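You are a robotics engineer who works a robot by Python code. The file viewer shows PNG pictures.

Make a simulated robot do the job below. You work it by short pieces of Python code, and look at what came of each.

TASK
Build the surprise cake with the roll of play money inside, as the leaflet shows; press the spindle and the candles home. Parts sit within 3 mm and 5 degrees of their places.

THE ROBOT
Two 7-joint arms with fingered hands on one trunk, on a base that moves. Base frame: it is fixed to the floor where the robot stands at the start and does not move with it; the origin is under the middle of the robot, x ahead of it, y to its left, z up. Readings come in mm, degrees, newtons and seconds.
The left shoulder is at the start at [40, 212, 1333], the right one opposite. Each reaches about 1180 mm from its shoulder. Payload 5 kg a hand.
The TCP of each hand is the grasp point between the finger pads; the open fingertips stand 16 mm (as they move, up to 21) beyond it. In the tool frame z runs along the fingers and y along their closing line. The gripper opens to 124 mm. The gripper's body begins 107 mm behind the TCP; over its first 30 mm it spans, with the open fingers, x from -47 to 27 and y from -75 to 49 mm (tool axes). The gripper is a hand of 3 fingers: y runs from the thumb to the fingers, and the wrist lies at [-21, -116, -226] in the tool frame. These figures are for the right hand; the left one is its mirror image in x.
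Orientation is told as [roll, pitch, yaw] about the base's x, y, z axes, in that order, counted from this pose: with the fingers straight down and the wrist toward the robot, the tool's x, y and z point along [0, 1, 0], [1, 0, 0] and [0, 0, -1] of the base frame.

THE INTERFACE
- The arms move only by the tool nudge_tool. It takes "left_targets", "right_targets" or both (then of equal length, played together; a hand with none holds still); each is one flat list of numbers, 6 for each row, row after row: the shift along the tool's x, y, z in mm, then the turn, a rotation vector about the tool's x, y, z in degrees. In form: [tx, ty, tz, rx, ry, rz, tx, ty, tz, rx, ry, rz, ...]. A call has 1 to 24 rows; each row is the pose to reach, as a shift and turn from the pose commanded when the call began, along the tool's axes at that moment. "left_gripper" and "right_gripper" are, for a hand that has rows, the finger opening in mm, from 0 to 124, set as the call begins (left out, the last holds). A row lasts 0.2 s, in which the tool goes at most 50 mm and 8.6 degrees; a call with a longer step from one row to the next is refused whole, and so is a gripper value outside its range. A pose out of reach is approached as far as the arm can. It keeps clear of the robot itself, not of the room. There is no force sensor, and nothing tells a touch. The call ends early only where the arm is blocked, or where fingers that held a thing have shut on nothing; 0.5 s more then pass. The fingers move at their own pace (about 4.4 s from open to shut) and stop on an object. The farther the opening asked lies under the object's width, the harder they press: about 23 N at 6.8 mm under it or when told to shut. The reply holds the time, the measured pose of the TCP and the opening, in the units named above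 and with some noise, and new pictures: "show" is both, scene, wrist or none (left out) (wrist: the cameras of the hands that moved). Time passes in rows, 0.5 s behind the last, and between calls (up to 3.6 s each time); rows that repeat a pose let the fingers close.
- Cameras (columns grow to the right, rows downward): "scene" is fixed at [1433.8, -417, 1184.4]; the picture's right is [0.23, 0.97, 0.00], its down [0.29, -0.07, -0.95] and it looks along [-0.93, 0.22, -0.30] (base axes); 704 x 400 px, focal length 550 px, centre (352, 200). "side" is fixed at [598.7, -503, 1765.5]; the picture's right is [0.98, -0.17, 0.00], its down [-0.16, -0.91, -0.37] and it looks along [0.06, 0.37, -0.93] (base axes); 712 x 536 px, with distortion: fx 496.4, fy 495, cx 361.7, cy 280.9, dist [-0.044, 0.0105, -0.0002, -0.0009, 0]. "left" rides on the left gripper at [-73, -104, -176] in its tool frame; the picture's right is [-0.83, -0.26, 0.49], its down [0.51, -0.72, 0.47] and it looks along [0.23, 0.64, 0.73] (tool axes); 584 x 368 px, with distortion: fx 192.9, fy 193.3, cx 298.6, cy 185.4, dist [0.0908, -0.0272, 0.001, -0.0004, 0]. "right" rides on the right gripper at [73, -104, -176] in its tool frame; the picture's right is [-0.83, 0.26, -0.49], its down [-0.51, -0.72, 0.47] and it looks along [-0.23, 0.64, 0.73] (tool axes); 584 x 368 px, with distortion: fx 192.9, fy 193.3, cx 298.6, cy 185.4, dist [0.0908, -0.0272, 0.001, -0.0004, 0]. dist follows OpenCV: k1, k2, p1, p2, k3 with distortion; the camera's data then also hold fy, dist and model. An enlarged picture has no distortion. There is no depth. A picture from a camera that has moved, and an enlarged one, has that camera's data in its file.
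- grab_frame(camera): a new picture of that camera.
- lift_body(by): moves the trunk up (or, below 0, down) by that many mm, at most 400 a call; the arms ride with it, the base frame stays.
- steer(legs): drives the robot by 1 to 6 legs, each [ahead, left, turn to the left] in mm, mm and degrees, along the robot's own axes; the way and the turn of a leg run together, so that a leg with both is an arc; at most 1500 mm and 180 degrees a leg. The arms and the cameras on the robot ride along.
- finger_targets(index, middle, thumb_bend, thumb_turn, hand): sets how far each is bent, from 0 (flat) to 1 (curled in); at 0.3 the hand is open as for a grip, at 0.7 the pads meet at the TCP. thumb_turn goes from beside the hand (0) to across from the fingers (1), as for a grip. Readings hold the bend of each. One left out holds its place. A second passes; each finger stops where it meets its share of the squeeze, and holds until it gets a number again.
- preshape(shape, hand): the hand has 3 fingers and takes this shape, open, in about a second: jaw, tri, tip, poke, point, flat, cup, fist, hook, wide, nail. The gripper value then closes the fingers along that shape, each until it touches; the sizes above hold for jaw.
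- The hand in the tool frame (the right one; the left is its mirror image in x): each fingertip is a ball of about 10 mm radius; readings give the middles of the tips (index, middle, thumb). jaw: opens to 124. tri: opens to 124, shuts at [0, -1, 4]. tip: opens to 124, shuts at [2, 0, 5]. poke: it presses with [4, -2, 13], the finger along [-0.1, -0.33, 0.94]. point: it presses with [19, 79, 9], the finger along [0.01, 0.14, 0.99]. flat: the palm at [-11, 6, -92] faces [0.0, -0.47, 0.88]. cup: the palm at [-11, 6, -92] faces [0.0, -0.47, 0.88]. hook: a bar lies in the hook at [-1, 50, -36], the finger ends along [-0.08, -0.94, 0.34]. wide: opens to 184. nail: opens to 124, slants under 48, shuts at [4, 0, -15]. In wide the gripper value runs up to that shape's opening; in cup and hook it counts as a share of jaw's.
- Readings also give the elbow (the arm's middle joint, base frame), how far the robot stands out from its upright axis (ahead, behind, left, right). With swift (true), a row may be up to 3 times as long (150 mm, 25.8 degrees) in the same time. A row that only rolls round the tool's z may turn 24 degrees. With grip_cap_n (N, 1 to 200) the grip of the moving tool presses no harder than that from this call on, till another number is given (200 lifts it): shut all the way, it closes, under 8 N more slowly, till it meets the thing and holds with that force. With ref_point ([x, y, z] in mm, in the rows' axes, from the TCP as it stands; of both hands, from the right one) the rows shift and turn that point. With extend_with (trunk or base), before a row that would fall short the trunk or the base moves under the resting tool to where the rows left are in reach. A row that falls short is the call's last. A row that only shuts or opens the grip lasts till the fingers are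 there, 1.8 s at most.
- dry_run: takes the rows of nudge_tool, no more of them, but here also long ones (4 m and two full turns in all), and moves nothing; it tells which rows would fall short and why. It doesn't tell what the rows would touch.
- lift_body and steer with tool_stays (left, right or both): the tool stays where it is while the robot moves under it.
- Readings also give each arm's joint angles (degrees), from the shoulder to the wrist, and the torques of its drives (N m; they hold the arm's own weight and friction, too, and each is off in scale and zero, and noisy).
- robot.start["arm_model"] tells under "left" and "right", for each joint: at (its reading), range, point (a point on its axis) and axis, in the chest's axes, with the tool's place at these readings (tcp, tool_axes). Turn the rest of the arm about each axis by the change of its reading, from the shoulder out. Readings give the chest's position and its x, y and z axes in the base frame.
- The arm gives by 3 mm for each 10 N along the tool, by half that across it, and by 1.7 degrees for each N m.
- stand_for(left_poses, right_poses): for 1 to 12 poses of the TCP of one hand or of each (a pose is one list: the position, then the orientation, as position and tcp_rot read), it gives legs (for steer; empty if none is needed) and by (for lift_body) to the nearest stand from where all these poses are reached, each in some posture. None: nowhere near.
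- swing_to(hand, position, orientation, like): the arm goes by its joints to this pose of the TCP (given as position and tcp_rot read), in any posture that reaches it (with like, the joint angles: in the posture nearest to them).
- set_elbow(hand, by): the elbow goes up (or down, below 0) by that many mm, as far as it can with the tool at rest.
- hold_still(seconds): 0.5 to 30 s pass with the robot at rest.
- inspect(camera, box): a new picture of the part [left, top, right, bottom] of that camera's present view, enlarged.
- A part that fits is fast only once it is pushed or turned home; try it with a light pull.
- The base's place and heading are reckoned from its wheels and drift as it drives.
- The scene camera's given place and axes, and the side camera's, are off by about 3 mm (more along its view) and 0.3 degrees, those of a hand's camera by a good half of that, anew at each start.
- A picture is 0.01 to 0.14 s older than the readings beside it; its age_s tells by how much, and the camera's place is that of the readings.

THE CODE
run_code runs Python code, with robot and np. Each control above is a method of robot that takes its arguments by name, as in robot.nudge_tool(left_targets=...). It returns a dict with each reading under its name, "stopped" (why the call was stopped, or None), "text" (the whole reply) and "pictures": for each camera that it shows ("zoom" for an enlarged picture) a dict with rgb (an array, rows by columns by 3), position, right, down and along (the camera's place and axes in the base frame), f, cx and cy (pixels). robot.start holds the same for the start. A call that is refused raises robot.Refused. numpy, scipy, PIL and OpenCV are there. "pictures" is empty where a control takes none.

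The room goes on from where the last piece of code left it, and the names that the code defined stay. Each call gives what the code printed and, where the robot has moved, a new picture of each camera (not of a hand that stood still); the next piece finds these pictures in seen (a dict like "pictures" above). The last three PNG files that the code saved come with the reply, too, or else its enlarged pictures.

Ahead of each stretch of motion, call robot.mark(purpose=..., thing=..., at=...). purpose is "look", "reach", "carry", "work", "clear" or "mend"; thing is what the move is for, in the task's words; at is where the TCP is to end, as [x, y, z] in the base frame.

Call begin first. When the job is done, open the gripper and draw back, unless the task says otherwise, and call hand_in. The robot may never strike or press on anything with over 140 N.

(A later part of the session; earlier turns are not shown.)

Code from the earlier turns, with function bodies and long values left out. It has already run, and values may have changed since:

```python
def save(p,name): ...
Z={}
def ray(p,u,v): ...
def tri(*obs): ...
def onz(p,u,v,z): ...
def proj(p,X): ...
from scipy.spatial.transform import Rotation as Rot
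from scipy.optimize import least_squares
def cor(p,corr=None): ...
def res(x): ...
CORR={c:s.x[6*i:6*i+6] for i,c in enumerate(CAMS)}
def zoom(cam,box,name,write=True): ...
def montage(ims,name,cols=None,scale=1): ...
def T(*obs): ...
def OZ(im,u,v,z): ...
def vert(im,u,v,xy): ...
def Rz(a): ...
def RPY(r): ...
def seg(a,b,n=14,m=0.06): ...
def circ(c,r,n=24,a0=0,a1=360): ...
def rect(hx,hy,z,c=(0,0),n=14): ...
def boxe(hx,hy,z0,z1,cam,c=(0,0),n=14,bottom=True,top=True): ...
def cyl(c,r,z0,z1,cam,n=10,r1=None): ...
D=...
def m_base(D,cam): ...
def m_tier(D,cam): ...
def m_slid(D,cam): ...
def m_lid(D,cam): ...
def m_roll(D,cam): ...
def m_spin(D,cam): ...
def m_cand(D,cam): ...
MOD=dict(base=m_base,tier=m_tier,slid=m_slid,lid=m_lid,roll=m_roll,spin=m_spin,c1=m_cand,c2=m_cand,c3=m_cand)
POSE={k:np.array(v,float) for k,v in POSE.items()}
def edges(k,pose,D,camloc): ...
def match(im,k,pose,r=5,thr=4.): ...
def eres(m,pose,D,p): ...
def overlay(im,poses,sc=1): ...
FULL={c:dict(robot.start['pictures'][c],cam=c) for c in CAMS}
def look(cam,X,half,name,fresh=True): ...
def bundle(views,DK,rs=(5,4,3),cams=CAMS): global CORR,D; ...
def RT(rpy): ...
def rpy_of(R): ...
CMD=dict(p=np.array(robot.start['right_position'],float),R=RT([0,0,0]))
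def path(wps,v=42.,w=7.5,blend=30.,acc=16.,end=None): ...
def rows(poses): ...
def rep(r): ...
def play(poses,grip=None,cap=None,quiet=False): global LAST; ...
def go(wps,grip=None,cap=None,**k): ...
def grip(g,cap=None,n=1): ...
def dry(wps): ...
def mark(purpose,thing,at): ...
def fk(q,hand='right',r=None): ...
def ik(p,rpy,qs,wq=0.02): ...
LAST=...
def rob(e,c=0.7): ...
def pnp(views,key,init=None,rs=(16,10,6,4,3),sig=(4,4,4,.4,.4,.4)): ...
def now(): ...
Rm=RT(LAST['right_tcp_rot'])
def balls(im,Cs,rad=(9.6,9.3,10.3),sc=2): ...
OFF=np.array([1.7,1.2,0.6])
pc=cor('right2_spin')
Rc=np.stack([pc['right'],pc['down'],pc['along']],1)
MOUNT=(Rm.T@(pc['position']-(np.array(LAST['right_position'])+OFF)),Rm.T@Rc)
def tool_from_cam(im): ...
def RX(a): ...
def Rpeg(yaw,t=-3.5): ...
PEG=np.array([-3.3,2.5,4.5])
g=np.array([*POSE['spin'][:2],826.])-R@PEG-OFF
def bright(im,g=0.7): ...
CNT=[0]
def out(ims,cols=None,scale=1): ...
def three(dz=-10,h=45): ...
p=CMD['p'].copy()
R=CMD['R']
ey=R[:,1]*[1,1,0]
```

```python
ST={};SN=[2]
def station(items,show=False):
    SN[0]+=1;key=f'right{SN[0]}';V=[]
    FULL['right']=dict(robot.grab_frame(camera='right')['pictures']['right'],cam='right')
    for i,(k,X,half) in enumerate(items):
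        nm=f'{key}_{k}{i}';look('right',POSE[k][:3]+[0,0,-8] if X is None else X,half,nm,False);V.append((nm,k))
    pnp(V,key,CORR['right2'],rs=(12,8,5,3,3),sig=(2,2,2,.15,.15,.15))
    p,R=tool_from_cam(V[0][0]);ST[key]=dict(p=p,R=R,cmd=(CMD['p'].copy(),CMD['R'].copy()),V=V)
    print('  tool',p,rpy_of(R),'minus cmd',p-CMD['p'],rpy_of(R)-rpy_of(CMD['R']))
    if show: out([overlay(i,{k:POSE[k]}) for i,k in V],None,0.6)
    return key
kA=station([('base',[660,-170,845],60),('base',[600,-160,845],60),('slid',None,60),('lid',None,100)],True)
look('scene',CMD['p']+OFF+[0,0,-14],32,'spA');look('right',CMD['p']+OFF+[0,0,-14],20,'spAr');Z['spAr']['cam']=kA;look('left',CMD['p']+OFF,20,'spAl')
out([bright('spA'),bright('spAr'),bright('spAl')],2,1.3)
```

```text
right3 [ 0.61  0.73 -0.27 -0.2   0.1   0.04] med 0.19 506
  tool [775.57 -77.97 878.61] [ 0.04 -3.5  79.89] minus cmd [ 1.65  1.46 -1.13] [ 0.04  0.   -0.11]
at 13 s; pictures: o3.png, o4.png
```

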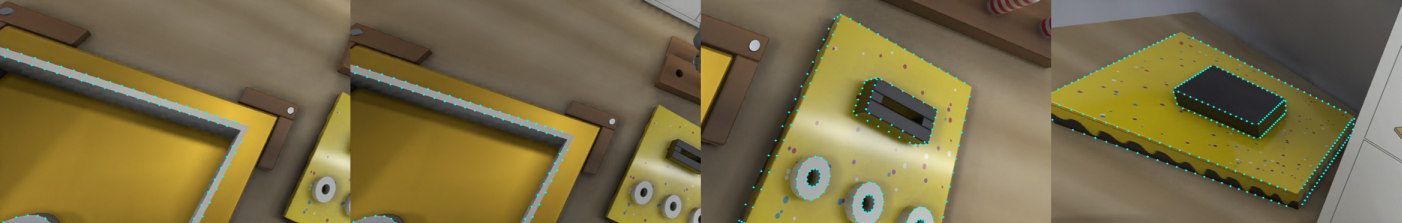

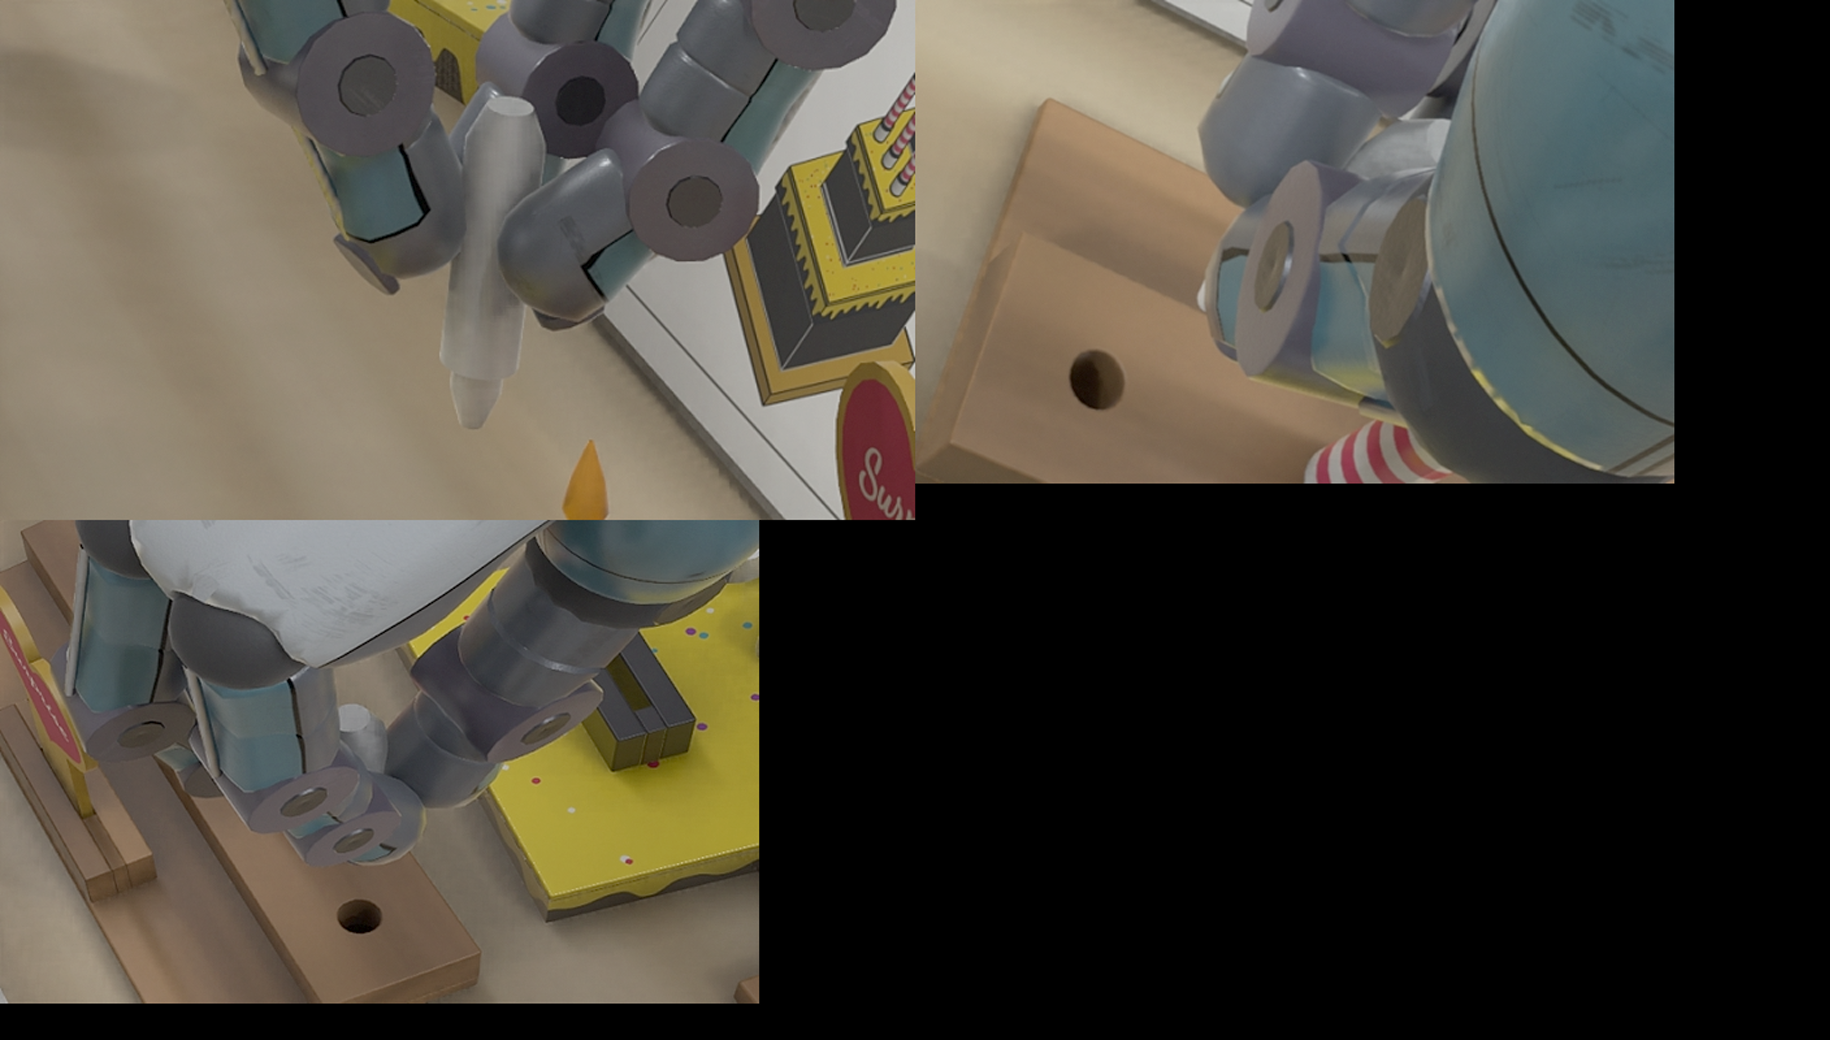

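```python
top,e1=T(('spA',393.7,81.4),('spAl',271.4,152.2));tip,e2=T(('spA',363,326.8),('spAr',225.3,230.7))
ax=(top-tip);L=np.linalg.norm(ax);ax/=L;print(top,e1,tip,e2,L,np.degrees(ax[:2]))
S=ST[kA];tip_t=S['R'].T@(tip-S['p']);ax_t=S['R'].T@ax;print(tip_t,ax_t)
def upright(R,ax_t):
    a=R@ax_t;v=np.cross(a,[0,0,1.]);s=np.linalg.norm(v)
    return Rot.from_rotvec(v/s*np.arcsin(s)).as_matrix()@R
assert np.degrees(np.arccos(ax[2]))<7
R=upright(Rpeg(25),ax_t);sock=POSE['base'][:3]+[0,0,D['bsz']]
g=np.array([*sock[:2],850.])-R@tip_t-OFF;print(g,rpy_of(R))
go([(CMD['p']+[-25,-20,38],CMD['R']),(g+[8,6,28],R),(g,R)],blend=35)
kB=station([('base',None,120),('base',sock,45),('slid',None,60),('tier',None,60)],True)
look('scene',CMD['p']+OFF+[0,0,-16],32,'spB');look('left',CMD['p']+OFF+[0,0,-16],30,'spBl');look('side',CMD['p']+OFF+[0,0,-16],30,'spBs');look('right',CMD['p']+OFF+[0,0,-30],25,'spBr');Z['spBr']['cam']=kB
out([bright('spB'),bright('spBl'),bright('spBs'),bright('spBr')],2)
```

```text
[781.76 -75.11 894.09] [0.4, 0.4] [778.73 -75.66 838.81] [0.0, 0.0] 55.3589787984417 [3.14 0.58]
[-2.73  0.39 39.9 ] [-0.05  0.08 -1.  ]
[ 609.49 -217.18  888.94] [-2.96 -4.61 25.21]
t 16.2 stop None pos [609.0, -216.8, 887.9] rot [-2.9, -4.7, 25.0] w 0.0 | cmd [ 609.49 -217.18  888.94] [-2.96 -4.61 25.21]
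  tips [[9.2, 3.2, 3.4], [-15.8, 10.5, 5.8], [1.1, -8.9, 3.3]] q [30.0, 45.8, -25.3, 121.8, 35.4, -67.0, 16.1] elbow [149.1, -544.0, 1007.7] tq [21.85, 18.04, 12.18, 11.06, -0.35, 1.05, 0.25]
right4 [ 0.19  0.78 -0.21 -0.05  0.04 -0.02] med 0.21 363
  tool [ 611.01 -215.5   888.43] [-2.71 -4.5  25.01] minus cmd [ 1.52  1.68 -0.51] [ 0.26  0.11 -0.2 ]
at 16 s; pictures: scene, right, side, o5.png, o6.png
```

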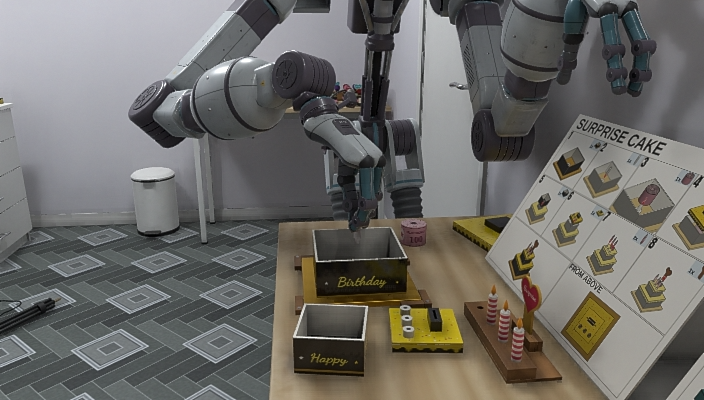

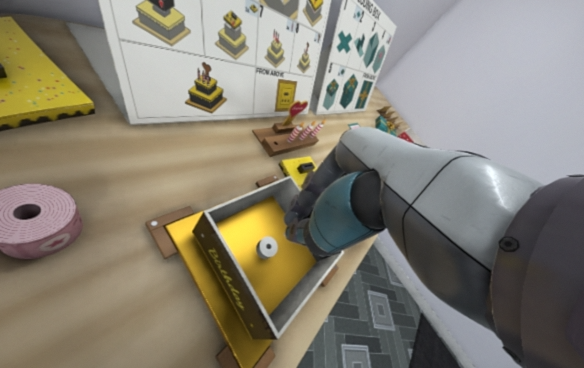

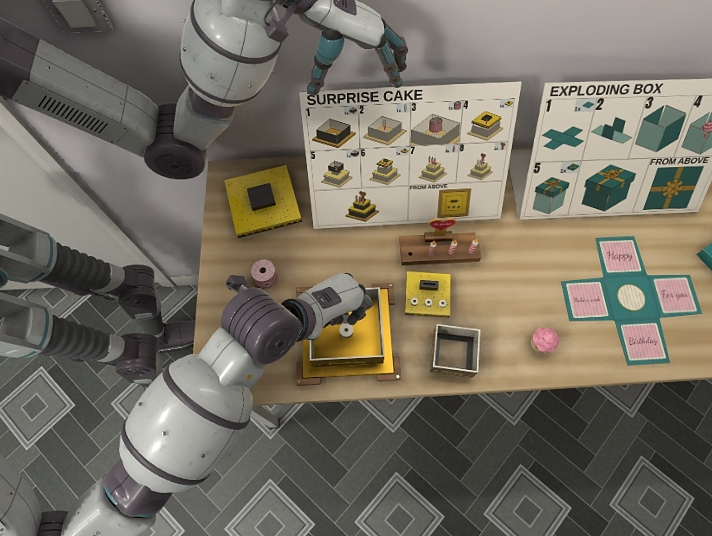

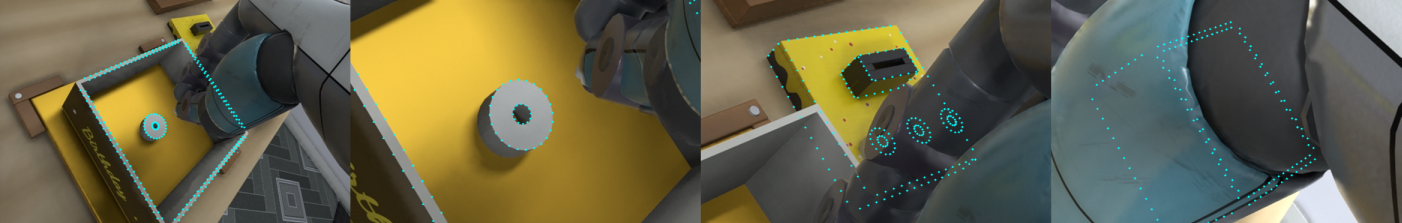

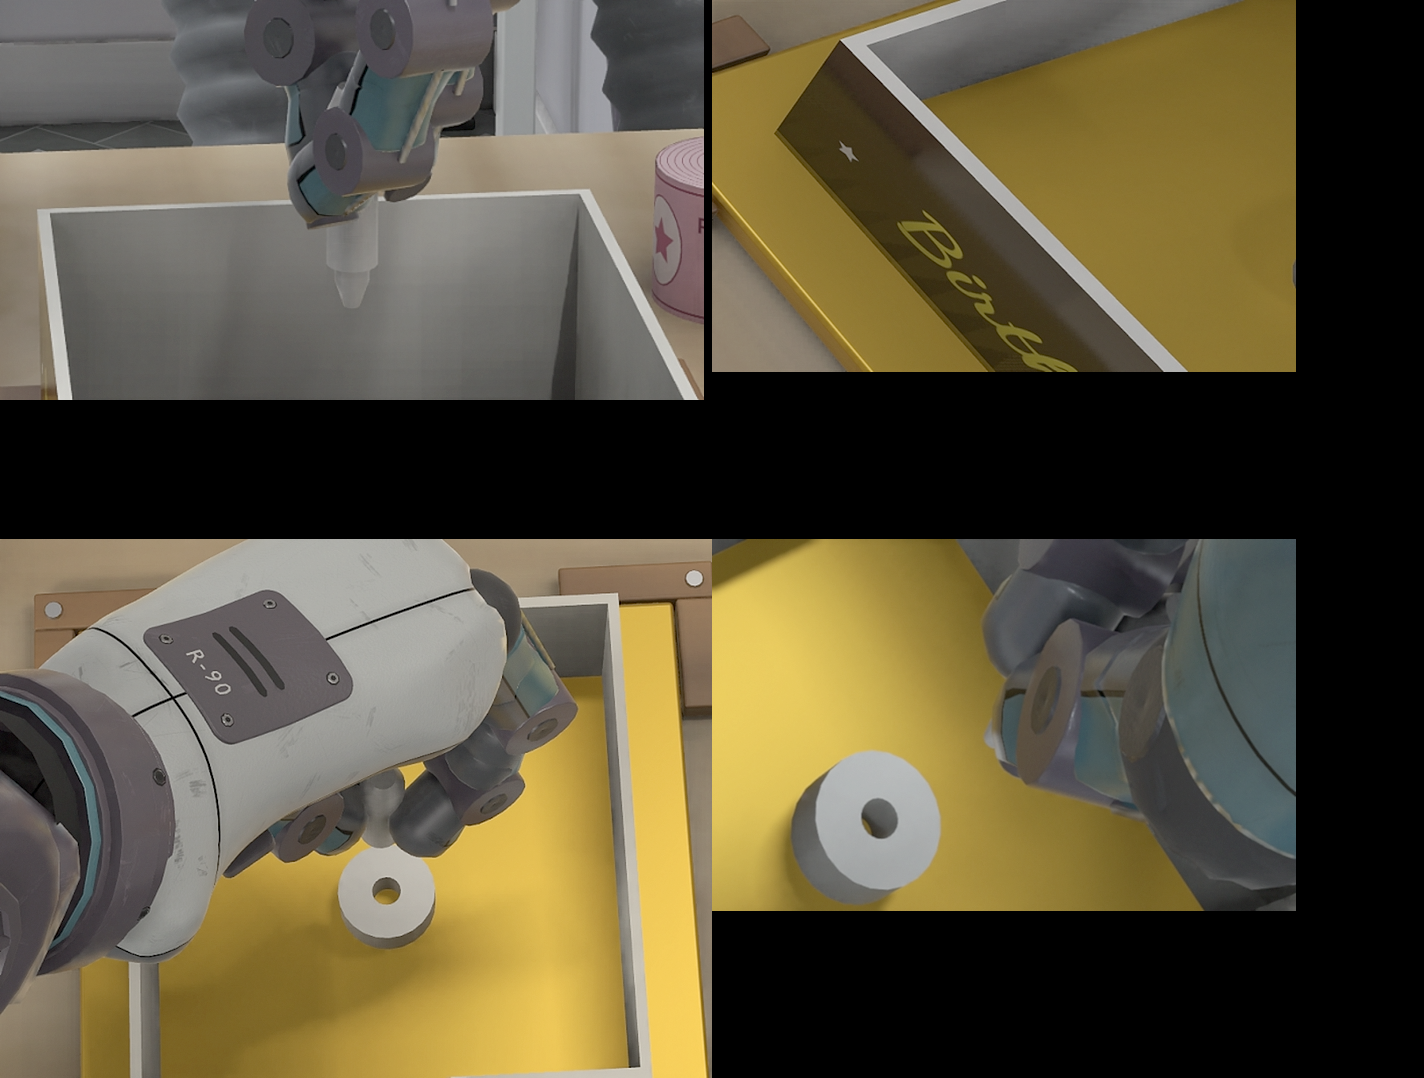

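```python
def m_spinH(D,cam): return cyl((0,0),6.05,0.5,14,cam,10)+cyl((0,0),6.05,30,37,cam,4)+cyl((0,0),3.9,-4.5,-2,cam,2)+cyl((0,0),2.,-11,-5,cam,5,3.9)
MOD['spinH']=m_spinH
def fitpose(k,pose,ims,free=(0,1,2,3,4,5),rs=(10,6,4,3),sig=(3,3,3,4,4,4),thr=3.):
    pose=np.array(pose,float);p0=pose.copy();free=list(free)
    for r in rs:
        M=[match(im,k,pose,r,thr) for im in ims];P={im:cor(im) for im in ims}
        def f(x):
            q=pose.copy();q[free]=x
            return np.concatenate([rob(np.concatenate([eres(m,q,D,P[m['im']]) for m in M]),max(.7,r/4)),(q-p0)/np.array(sig)])
        s=least_squares(f,pose[free],max_nfev=15);pose[free]=s.x
    print(k,pose,'med',round(np.median(np.abs(s.fun)),2),[int(m['ok'].sum()) for m in M])
    return pose
S=ST[kB];tipw=S['p']+S['R']@tip_t;print('predicted tip',tipw,'sock',sock)
print('tri tip',T(('spB',351.5,305),('spBr',993-712,739-539)))
c=tipw+[0,0,22]
for cam,n in(('scene','a1'),('side','a2')):
    u,v=proj(cor(FULL[cam]),c)[0];h=22 if cam=='scene' else 20;w=h*(1.76 if cam=='scene' else 1.33)
    zoom(cam,[round(u-w),round(v-h+4),round(u+w),round(v+h+4)],n,0)
ps=fitpose('spinH',[*(tipw+[0,0,11]),0,0,0],['spB','spBs'],(0,1,2,3,4),rs=(7,5,3))
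out([bright(overlay(i,{'spinH':ps,'base':POSE['base']})) for i in('a1','a2')],2,1.3)
```

```text
predicted tip [ 616.14 -218.19  848.86] sock [ 616.48 -218.78  801.88]
tri tip (array([ 616.4 , -217.91,  848.53]), [0.2, 0.2])
spinH [ 615.58 -217.5   859.08    0.27    1.43    0.  ] med 0.18 [32, 14]
at 16 s; pictures: o7.png
```

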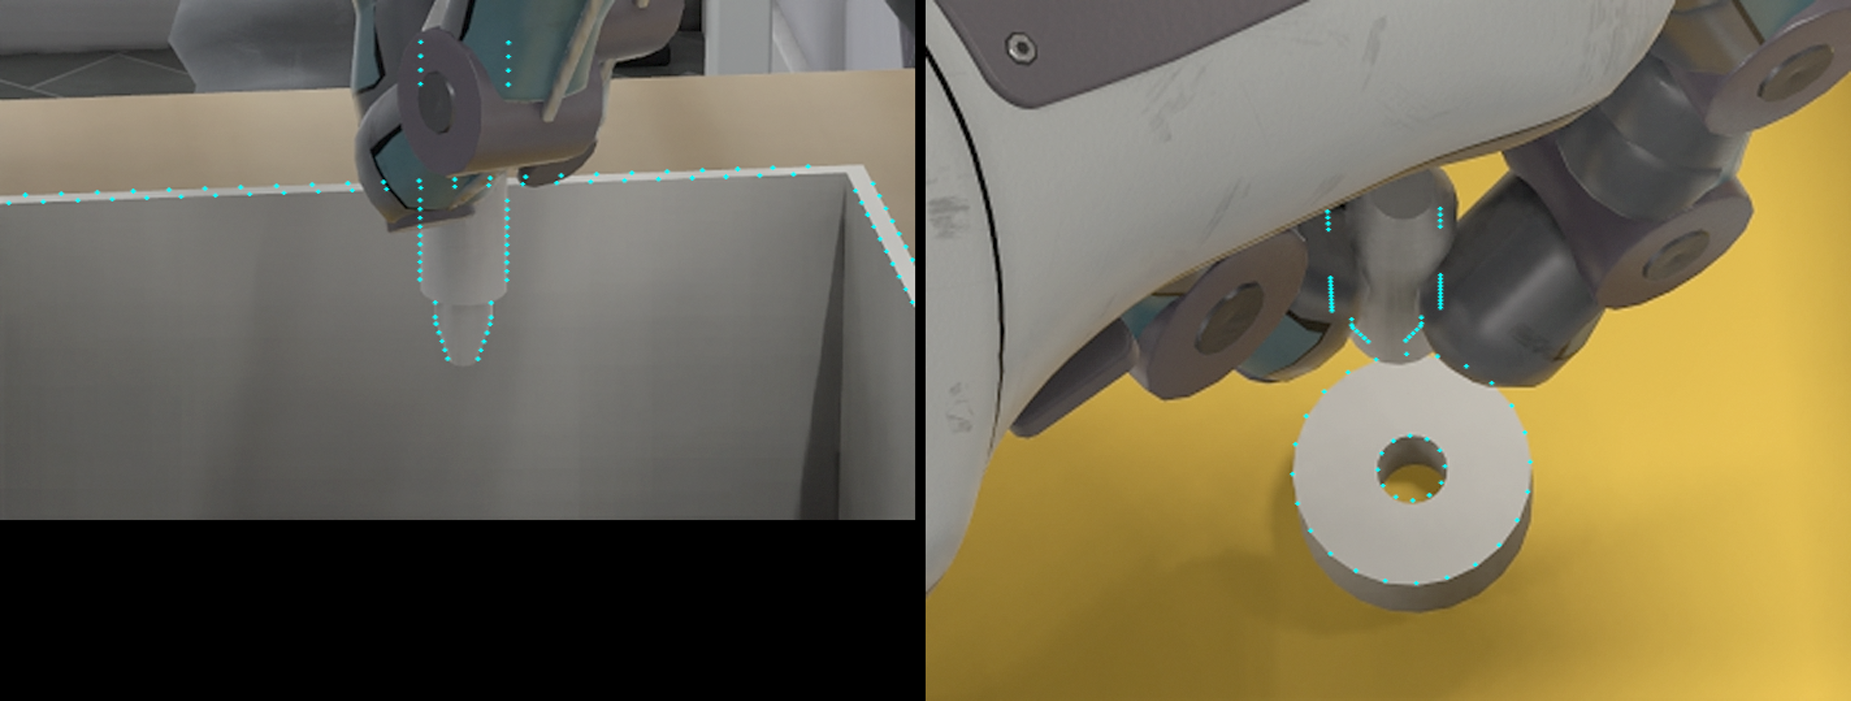

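```python
print(OZ('a2',371.5,146,903.8),OZ('a2',364.6,(364-50)/1.3,859.5))
d=sock+[0,0,3.]-np.array([616.5,-217.7,848.6])
go([(CMD['p']+d,CMD['R'])],v=14,acc=6,end=3)
kC=station([('base',None,120),('base',sock,45),('roll',None,50)])
S=ST[kC];tipw=S['p']+S['R']@tip_t;print('predicted tip',tipw,'sock',sock)
def tight(cam,c,h,n):
    u,v=proj(cor(FULL[cam]),c)[0];H,W=FULL[cam]['rgb'].shape[:2];w=h*W/H
    return zoom(cam,[round(u-w),round(v-h),round(u+w),round(v+h)],n,0)
tight('side',sock+[0,0,25],20,'a2');tight('right',sock,25,'a3');Z['a3']['cam']=kC
out([bright(overlay(i,{'spin':np.array([*sock[:2],sock[2]+14,0,0,0]),'base':POSE['base']})) for i in('a2','a3')],2,1.3)
```

```text
[ 619.33 -218.65  903.8 ] [ 617.05 -218.15  859.5 ]
t 17.8 stop None pos [610.5, -218.7, 845.3] rot [-2.9, -4.7, 25.0] w 0.0 | cmd [ 609.47 -218.26  845.22] [-2.96 -4.61 25.21]
  tips [[9.2, 3.2, 3.4], [-15.8, 10.5, 5.8], [1.1, -8.9, 3.3]] q [27.5, 44.8, -26.4, 118.6, 33.0, -62.4, 14.8] elbow [137.9, -534.4, 993.6] tq [20.18, 18.0, 12.22, 12.13, -0.38, 1.38, 0.11]
right5 [ 0.91  0.37 -2.31 -0.01  0.15  0.03] med 0.15 284
  tool [ 611.75 -217.13  844.99] [-2.83 -4.54 25.06] minus cmd [ 2.28  1.13 -0.24] [ 0.14  0.07 -0.15]
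predicted tip [ 616.94 -219.89  805.43] sock [ 616.48 -218.78  801.88]
at 18 s; pictures: scene, right, side, o8.png
```

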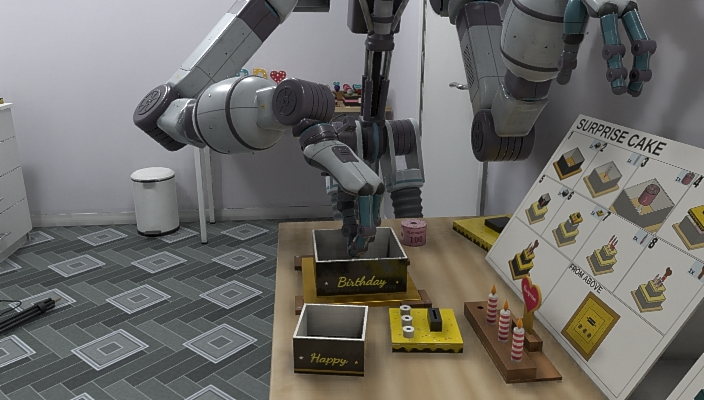

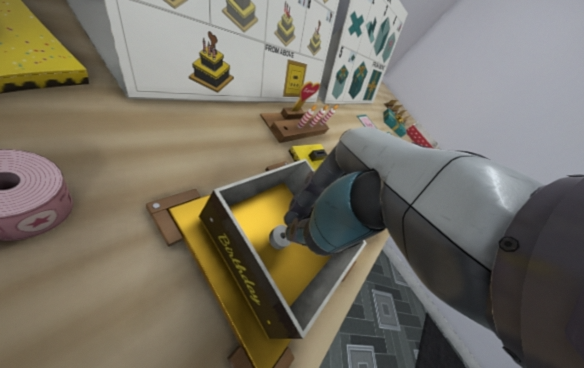

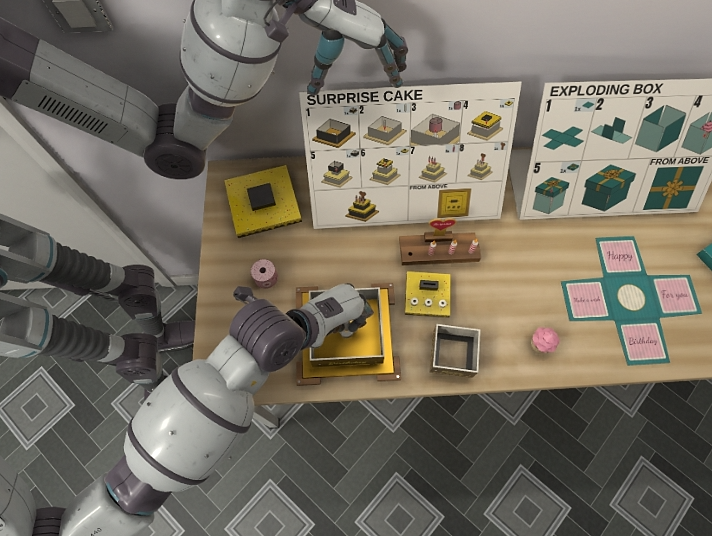

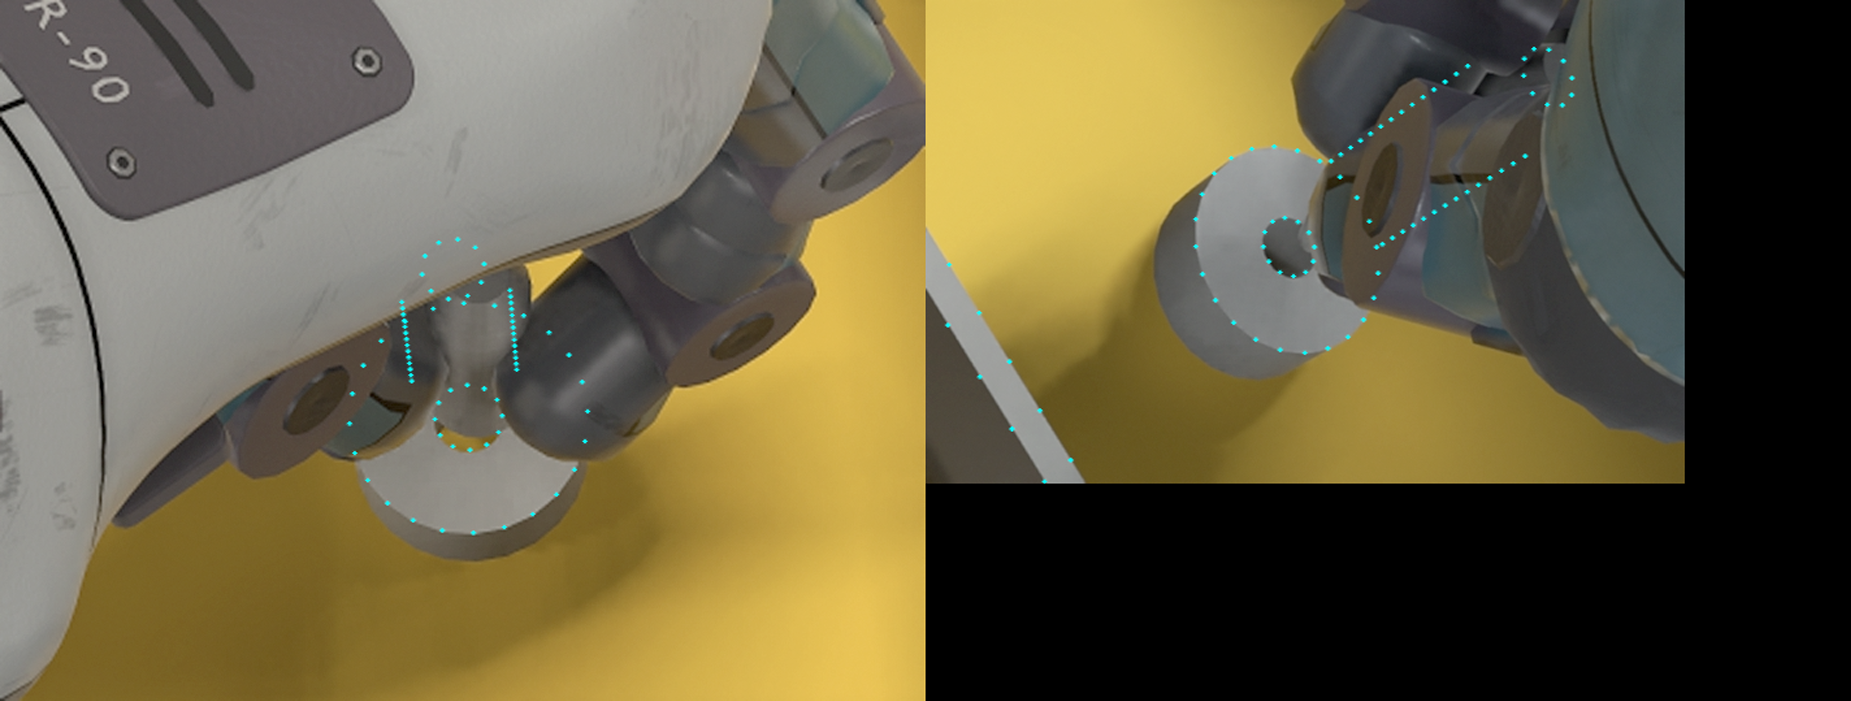

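```python
def jac(r):
    q=np.array(r['right_joint angles'],float);p0=fk(q,r=r)[0]
    return np.stack([(fk(q+0.1*np.eye(7)[i],r=r)[0]-p0)/np.radians(0.1)/1000 for i in range(7)],1)
def force(r,r0):
    W=1/np.array([1.,1.,.8,.6,.15,.15,.15]);dt=np.array(r['right_joint torques'])-np.array(r0['right_joint torques'])
    return -np.linalg.lstsq(jac(r).T*W[:,None],dt*W,rcond=None)[0]   # force on the hand
def about(pivot,dR,shift):
    pv=np.array(pivot)-OFF
    return pv+dR@(CMD['p']-pv)+np.array(shift),dR@CMD['R']
r0=LAST
p,R=about([617.3,-219.5,805.1],RPY([-0.6,-2.5,0]),[-0.7,0.6,0])
mark('work','spindle',p-[0,0,17])
play([((CMD['p']+p)/2-[0,0,1],RPY([-0.3,-1.25,0])@CMD['R'])]+[(p-[0,0,z],R) for z in(2.5,5,7.5,10,12.5,15,17)])
print('F',force(LAST,r0))
kD=station([('base',None,120),('base',sock,45),('roll',None,50)])
S=ST[kD];print('predicted tip',S['p']+S['R']@tip_t,'home',sock-[0,0,11])
tight('side',sock+[0,0,25],20,'a2');tight('right',sock,25,'a3');Z['a3']['cam']=kD;tight('scene',sock+[0,0,45],22,'a1')
out([bright(overlay(i,{'spin':np.array([*sock,0,0,0]),'base':POSE['base']})) for i in('a1','a2','a3')],3,0.9)
```

```text
t 19.9 stop None pos [607.6, -217.6, 830.3] rot [-4.7, -6.6, 25.3] w 0.0 | cmd [ 607.   -217.23  827.89] [-4.58 -6.62 25.35]
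  tips [[8.7, 2.4, 4.4], [-15.8, 10.5, 5.8], [1.1, -8.9, 3.3]] q [25.0, 44.3, -26.5, 118.6, 28.8, -59.0, 15.0] elbow [121.5, -532.7, 983.8] tq [17.34, 17.87, 10.67, 11.26, -0.19, 0.79, 0.16]
F [1.33 0.11 2.78]
right6 [-0.23 -0.59 -1.12 -0.19  0.18  0.01] med 0.1 233
  tool [ 609.32 -216.02  829.6 ] [-4.54 -6.66 25.22] minus cmd [2.32 1.21 1.71] [ 0.04 -0.05 -0.13]
predicted tip [ 616.33 -219.23  790.36] home [ 616.48 -218.78  790.88]
at 20 s; pictures: scene, right, side, o9.png
```

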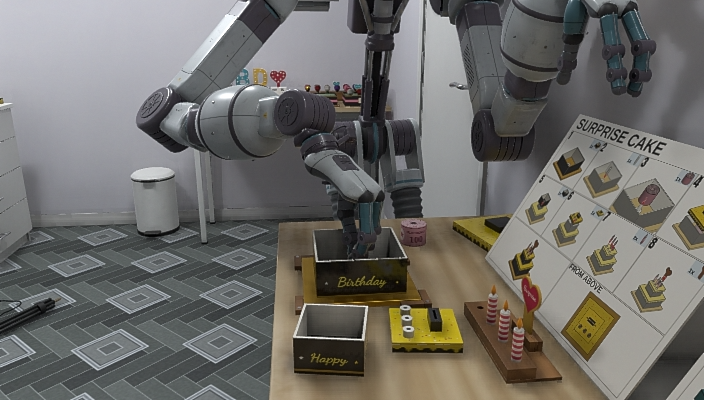

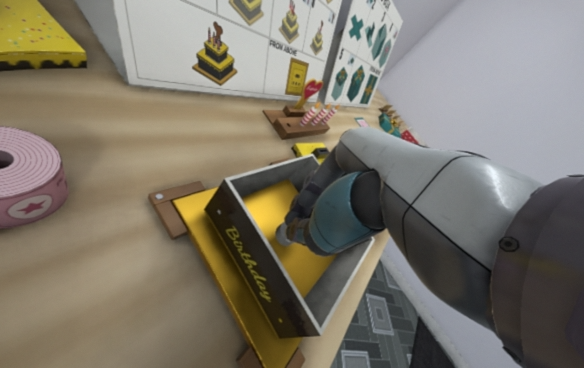

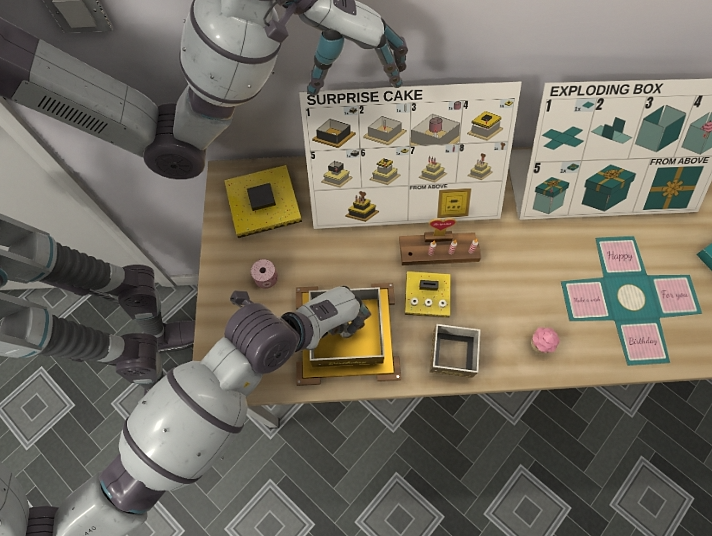

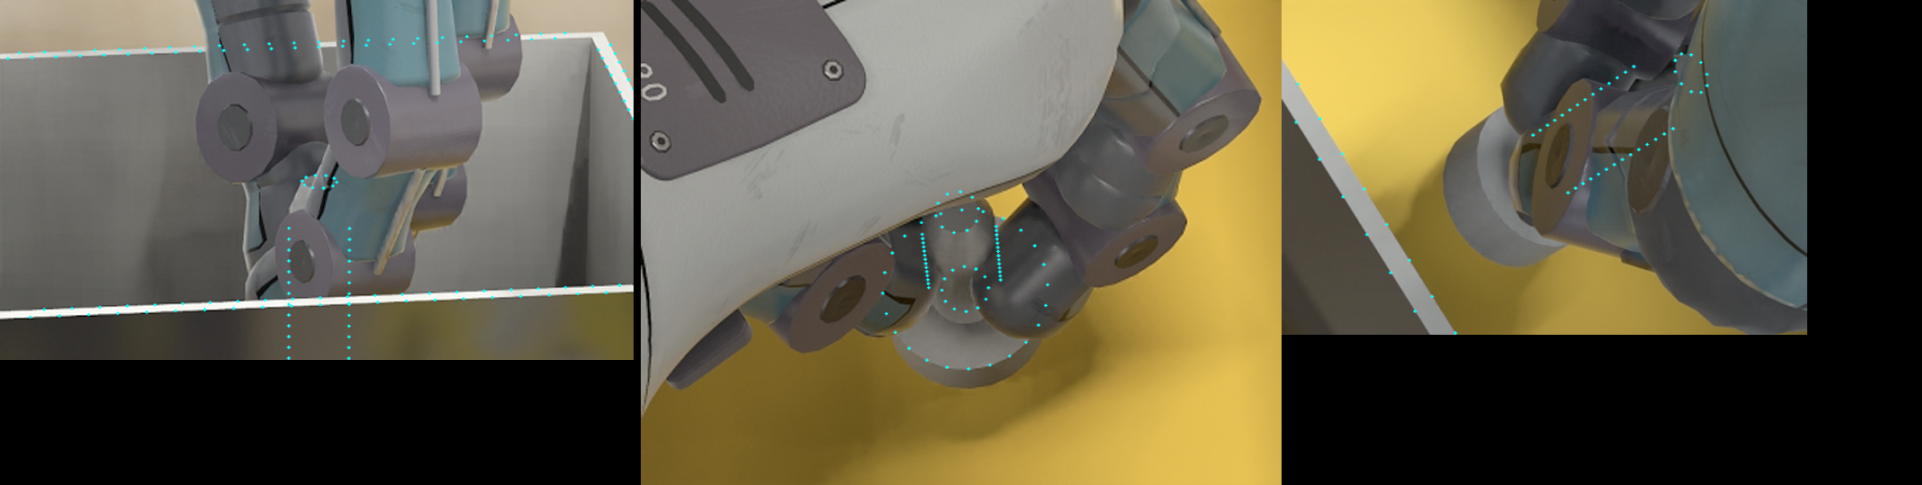

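```python
p,R=CMD['p'].copy(),CMD['R']
play([(p-[0,0,z],R) for z in(2,4)]);print('F',force(LAST,r0))
k=station([('base',None,120),('base',sock,45),('roll',None,50)]);zp=ST[k]['p'][2]
play([(p+[0,0,z],R) for z in(0,3.5)]);print('F',force(LAST,r0))
k=station([('base',None,120),('base',sock,45),('roll',None,50)])
tight('side',sock+[0,0,25],20,'a2');tight('right',sock,25,'a3');Z['a3']['cam']=k;tight('scene',sock+[0,0,45],22,'a1')
out([bright(overlay(i,{'spin':np.array([*sock,0,0,0]),'base':POSE['base']})) for i in('a1','a2','a3')],3,0.9)
```

```text
t 20.5 stop None pos [607.4, -217.2, 830.4] rot [-4.9, -6.9, 25.2] w 0.0 | cmd [ 607.   -217.23  823.89] [-4.58 -6.62 25.35]
  tips [[10.1, 4.4, 3.9], [-15.9, 11.9, 5.0], [0.6, -8.1, 3.4]] q [24.9, 44.3, -26.5, 118.5, 28.6, -58.7, 15.0] elbow [120.4, -534.2, 986.4] tq [12.37, 16.53, 7.37, 8.08, 0.53, -0.08, 0.02]
F [ 1.43 -1.78 11.34]
right7 [ 0.19 -0.17 -0.06 -0.16  0.1  -0.07] med 0.11 231
  tool [ 609.38 -216.23  829.23] [-4.62 -6.82 25.21] minus cmd [2.38 1.01 5.34] [-0.04 -0.21 -0.14]
t 21.4 stop None pos [607.7, -217.4, 829.8] rot [-4.5, -6.5, 25.2] w 0.0 | cmd [ 607.   -217.23  831.39] [-4.58 -6.62 25.35]
  tips [[9.2, 3.8, 3.7], [-16.4, 11.3, 6.7], [0.4, -7.9, 3.0]] q [25.1, 44.3, -26.5, 118.6, 29.0, -59.3, 15.0] elbow [121.9, -534.2, 987.1] tq [21.7, 19.12, 12.38, 13.72, -0.41, 1.82, 0.16]
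F [ 0.35 -0.22 -3.06]
right8 [ 4.39 -0.88 -3.75 -0.16 -0.24 -0.2 ] med 0.43 164
  tool [ 609.8  -217.64  833.09] [-4.43 -6.24 25.51] minus cmd [ 2.8 -0.4  1.7] [0.15 0.38 0.16]
at 21 s; pictures: scene, side, o10.png
```

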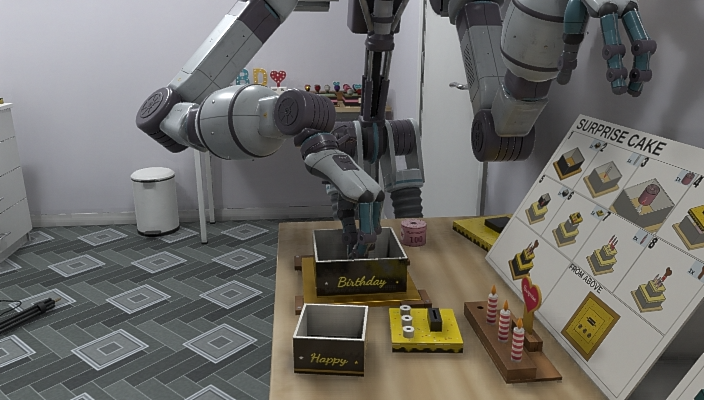

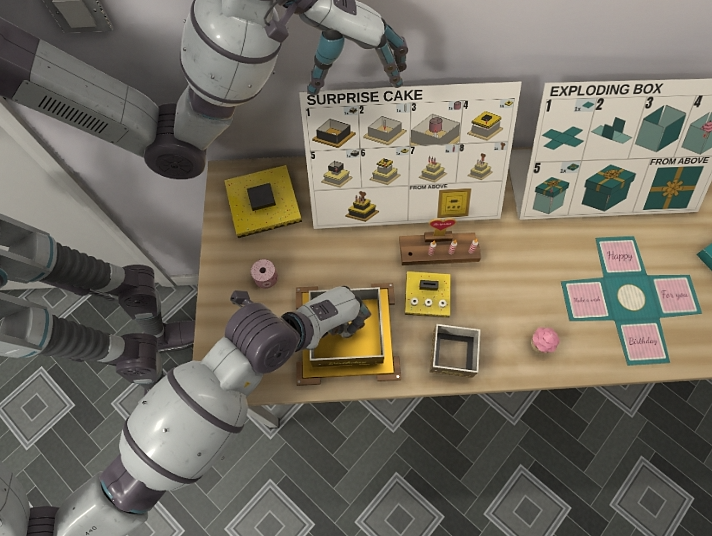

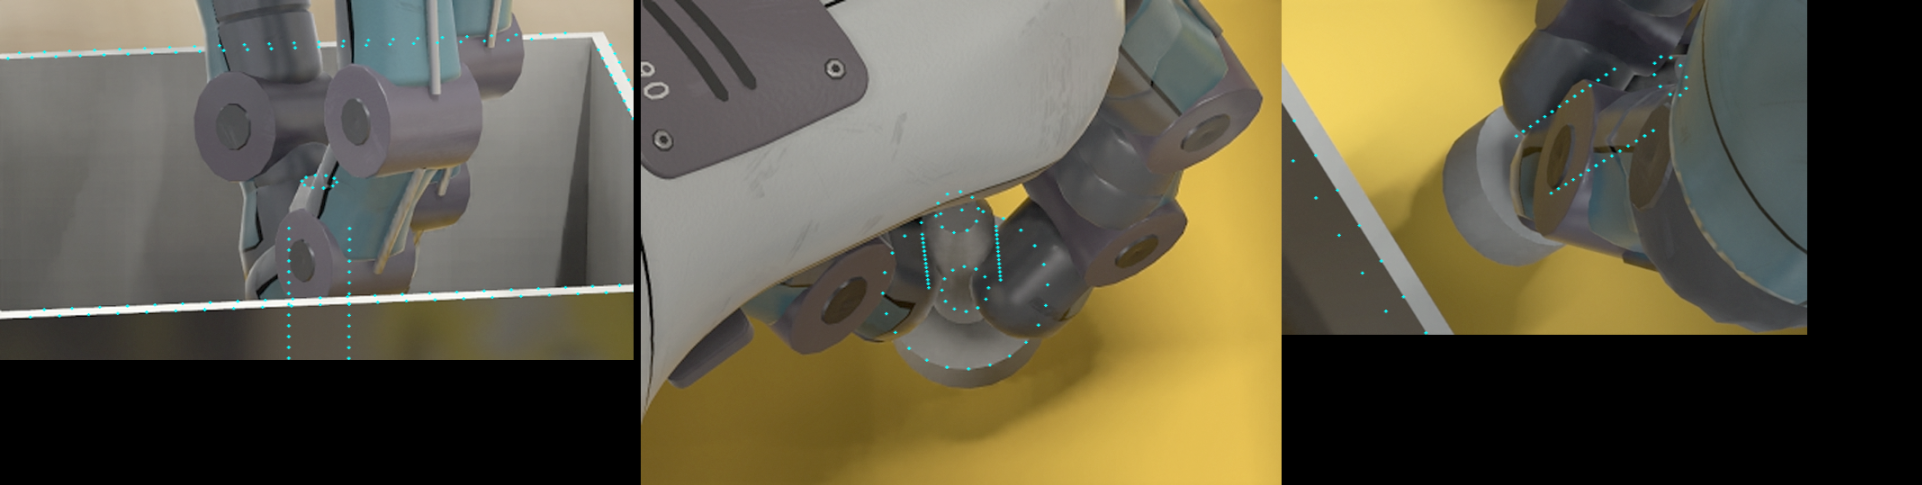

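```python
OFF=np.array([2.0,1.3,0.0])
def station(items,show=False,dz=0):
    SN[0]+=1;key=f'right{SN[0]}';V=[]
    F=FULL['right']=dict(robot.grab_frame(camera='right')['pictures']['right'],cam='right')
    Rg=np.stack([F['right'],F['down'],F['along']],1);U,_,Vt=np.linalg.svd(Rg);Rg=U@Vt
    pc=CMD['p']+OFF+[0,0,dz]+CMD['R']@MOUNT[0];Rc=CMD['R']@MOUNT[1]
    init=np.concatenate([Rg.T@(pc-F['position']),np.degrees(Rot.from_matrix(Rg.T@Rc).as_rotvec())])
    init=0.6*init+0.4*np.array([0.5,0.3,-0.9,-0.13,0.12,0.])
    for i,(k,X,half) in enumerate(items):
        nm=f'{key}_{k}{i}';look('right',POSE[k][:3]+[0,0,-8] if X is None else X,half,nm,False);V.append((nm,k))
    pnp(V,key,init,rs=(7,5,3,3),sig=(1.2,1.2,1.2,.15,.15,.15))
    p,R=tool_from_cam(V[0][0]);ST[key]=dict(p=p,R=R,cmd=(CMD['p'].copy(),CMD['R'].copy()),V=V)
    print('  tool',p,rpy_of(R),'minus cmd',p-CMD['p'],rpy_of(R)-rpy_of(CMD['R']))
    if show: out([overlay(i,{k:POSE[k]}) for i,k in V],None,0.6)
    return key
p,R=CMD['p']-[0,0,1.8],CMD['R']
mark('clear','spindle',p+[0,0,50])
play([(p,R)]*2,grip=28)
Rr=Rpeg(40,-2.2);ROLL=np.array([-3.3,1.5,4.3]);g=POSE['roll'][:3]-[0,0,10.5]-Rr@ROLL-OFF
P=path([(p+[0,0,75],R),(g+[15,-15,85],Rr),(g+[0,0,34],Rr)],blend=30,acc=12)
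i=next(i for i,x in enumerate(P) if x[0][2]>870)+1;print(i,len(P))
play(P[:i],quiet=True);mark('reach','roll of play money',g);play(P[i:],grip=68)
look('scene',sock+[0,0,35],25,'a1');look('side',sock+[0,0,25],40,'a2')
ps=fitpose('spin',[*sock,0,0,0],['a1'],(1,2,3));POSE['spin']=np.array([*sock,0,0,0])
k=station([('lid',None,120),('roll',None,50),('base',POSE['base'][:3]+[-60,50,0],60)],True)
out([bright(overlay(i,{'spin':POSE['spin'],'base':POSE['base']})) for i in('a1','a2')],2)
```

```text
t 22.2 stop None pos [606.8, -217.4, 830.1] rot [-4.7, -6.4, 25.2] w 0.2 | cmd [ 607.   -217.23  829.59] [-4.58 -6.62 25.35]
  tips [[8.6, 5.2, 3.8], [-16.2, 14.2, 6.3], [0.3, -11.6, 3.9]] q [25.1, 44.3, -26.5, 118.6, 28.9, -59.2, 15.0] elbow [121.9, -534.2, 987.1] tq [20.72, 18.86, 11.95, 13.3, -0.47, 1.59, 0.26]
3 11
t 25.5 stop None pos [460.8, -66.8, 847.3] rot [-0.3, -2.1, 39.8] w 64.2 | cmd [460.65 -66.39 847.34] [ 0.  -2.2 40. ]
  tips [[8.2, 43.2, 4.4], [-14.8, 43.0, 4.5], [-1.5, -43.9, 3.8]] q [24.0, 39.8, -37.5, 133.3, 27.2, -70.5, 15.4] elbow [116.9, -500.9, 958.0] tq [15.23, 12.05, 7.55, 12.69, -0.24, 1.4, 0.29]
spin [ 616.48 -217.89  801.39    0.22    0.      0.  ] med 0.24 [24]
right9 [-0.07 -0.29 -1.7  -0.11  0.01  0.05] med 0.2 289
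  tool [462.11 -66.09 847.08] [-0.05 -2.2  39.75] minus cmd [ 1.46  0.29 -0.26] [-0.05 -0.   -0.25]
at 26 s; pictures: scene, right, side, o11.png, o12.png
```

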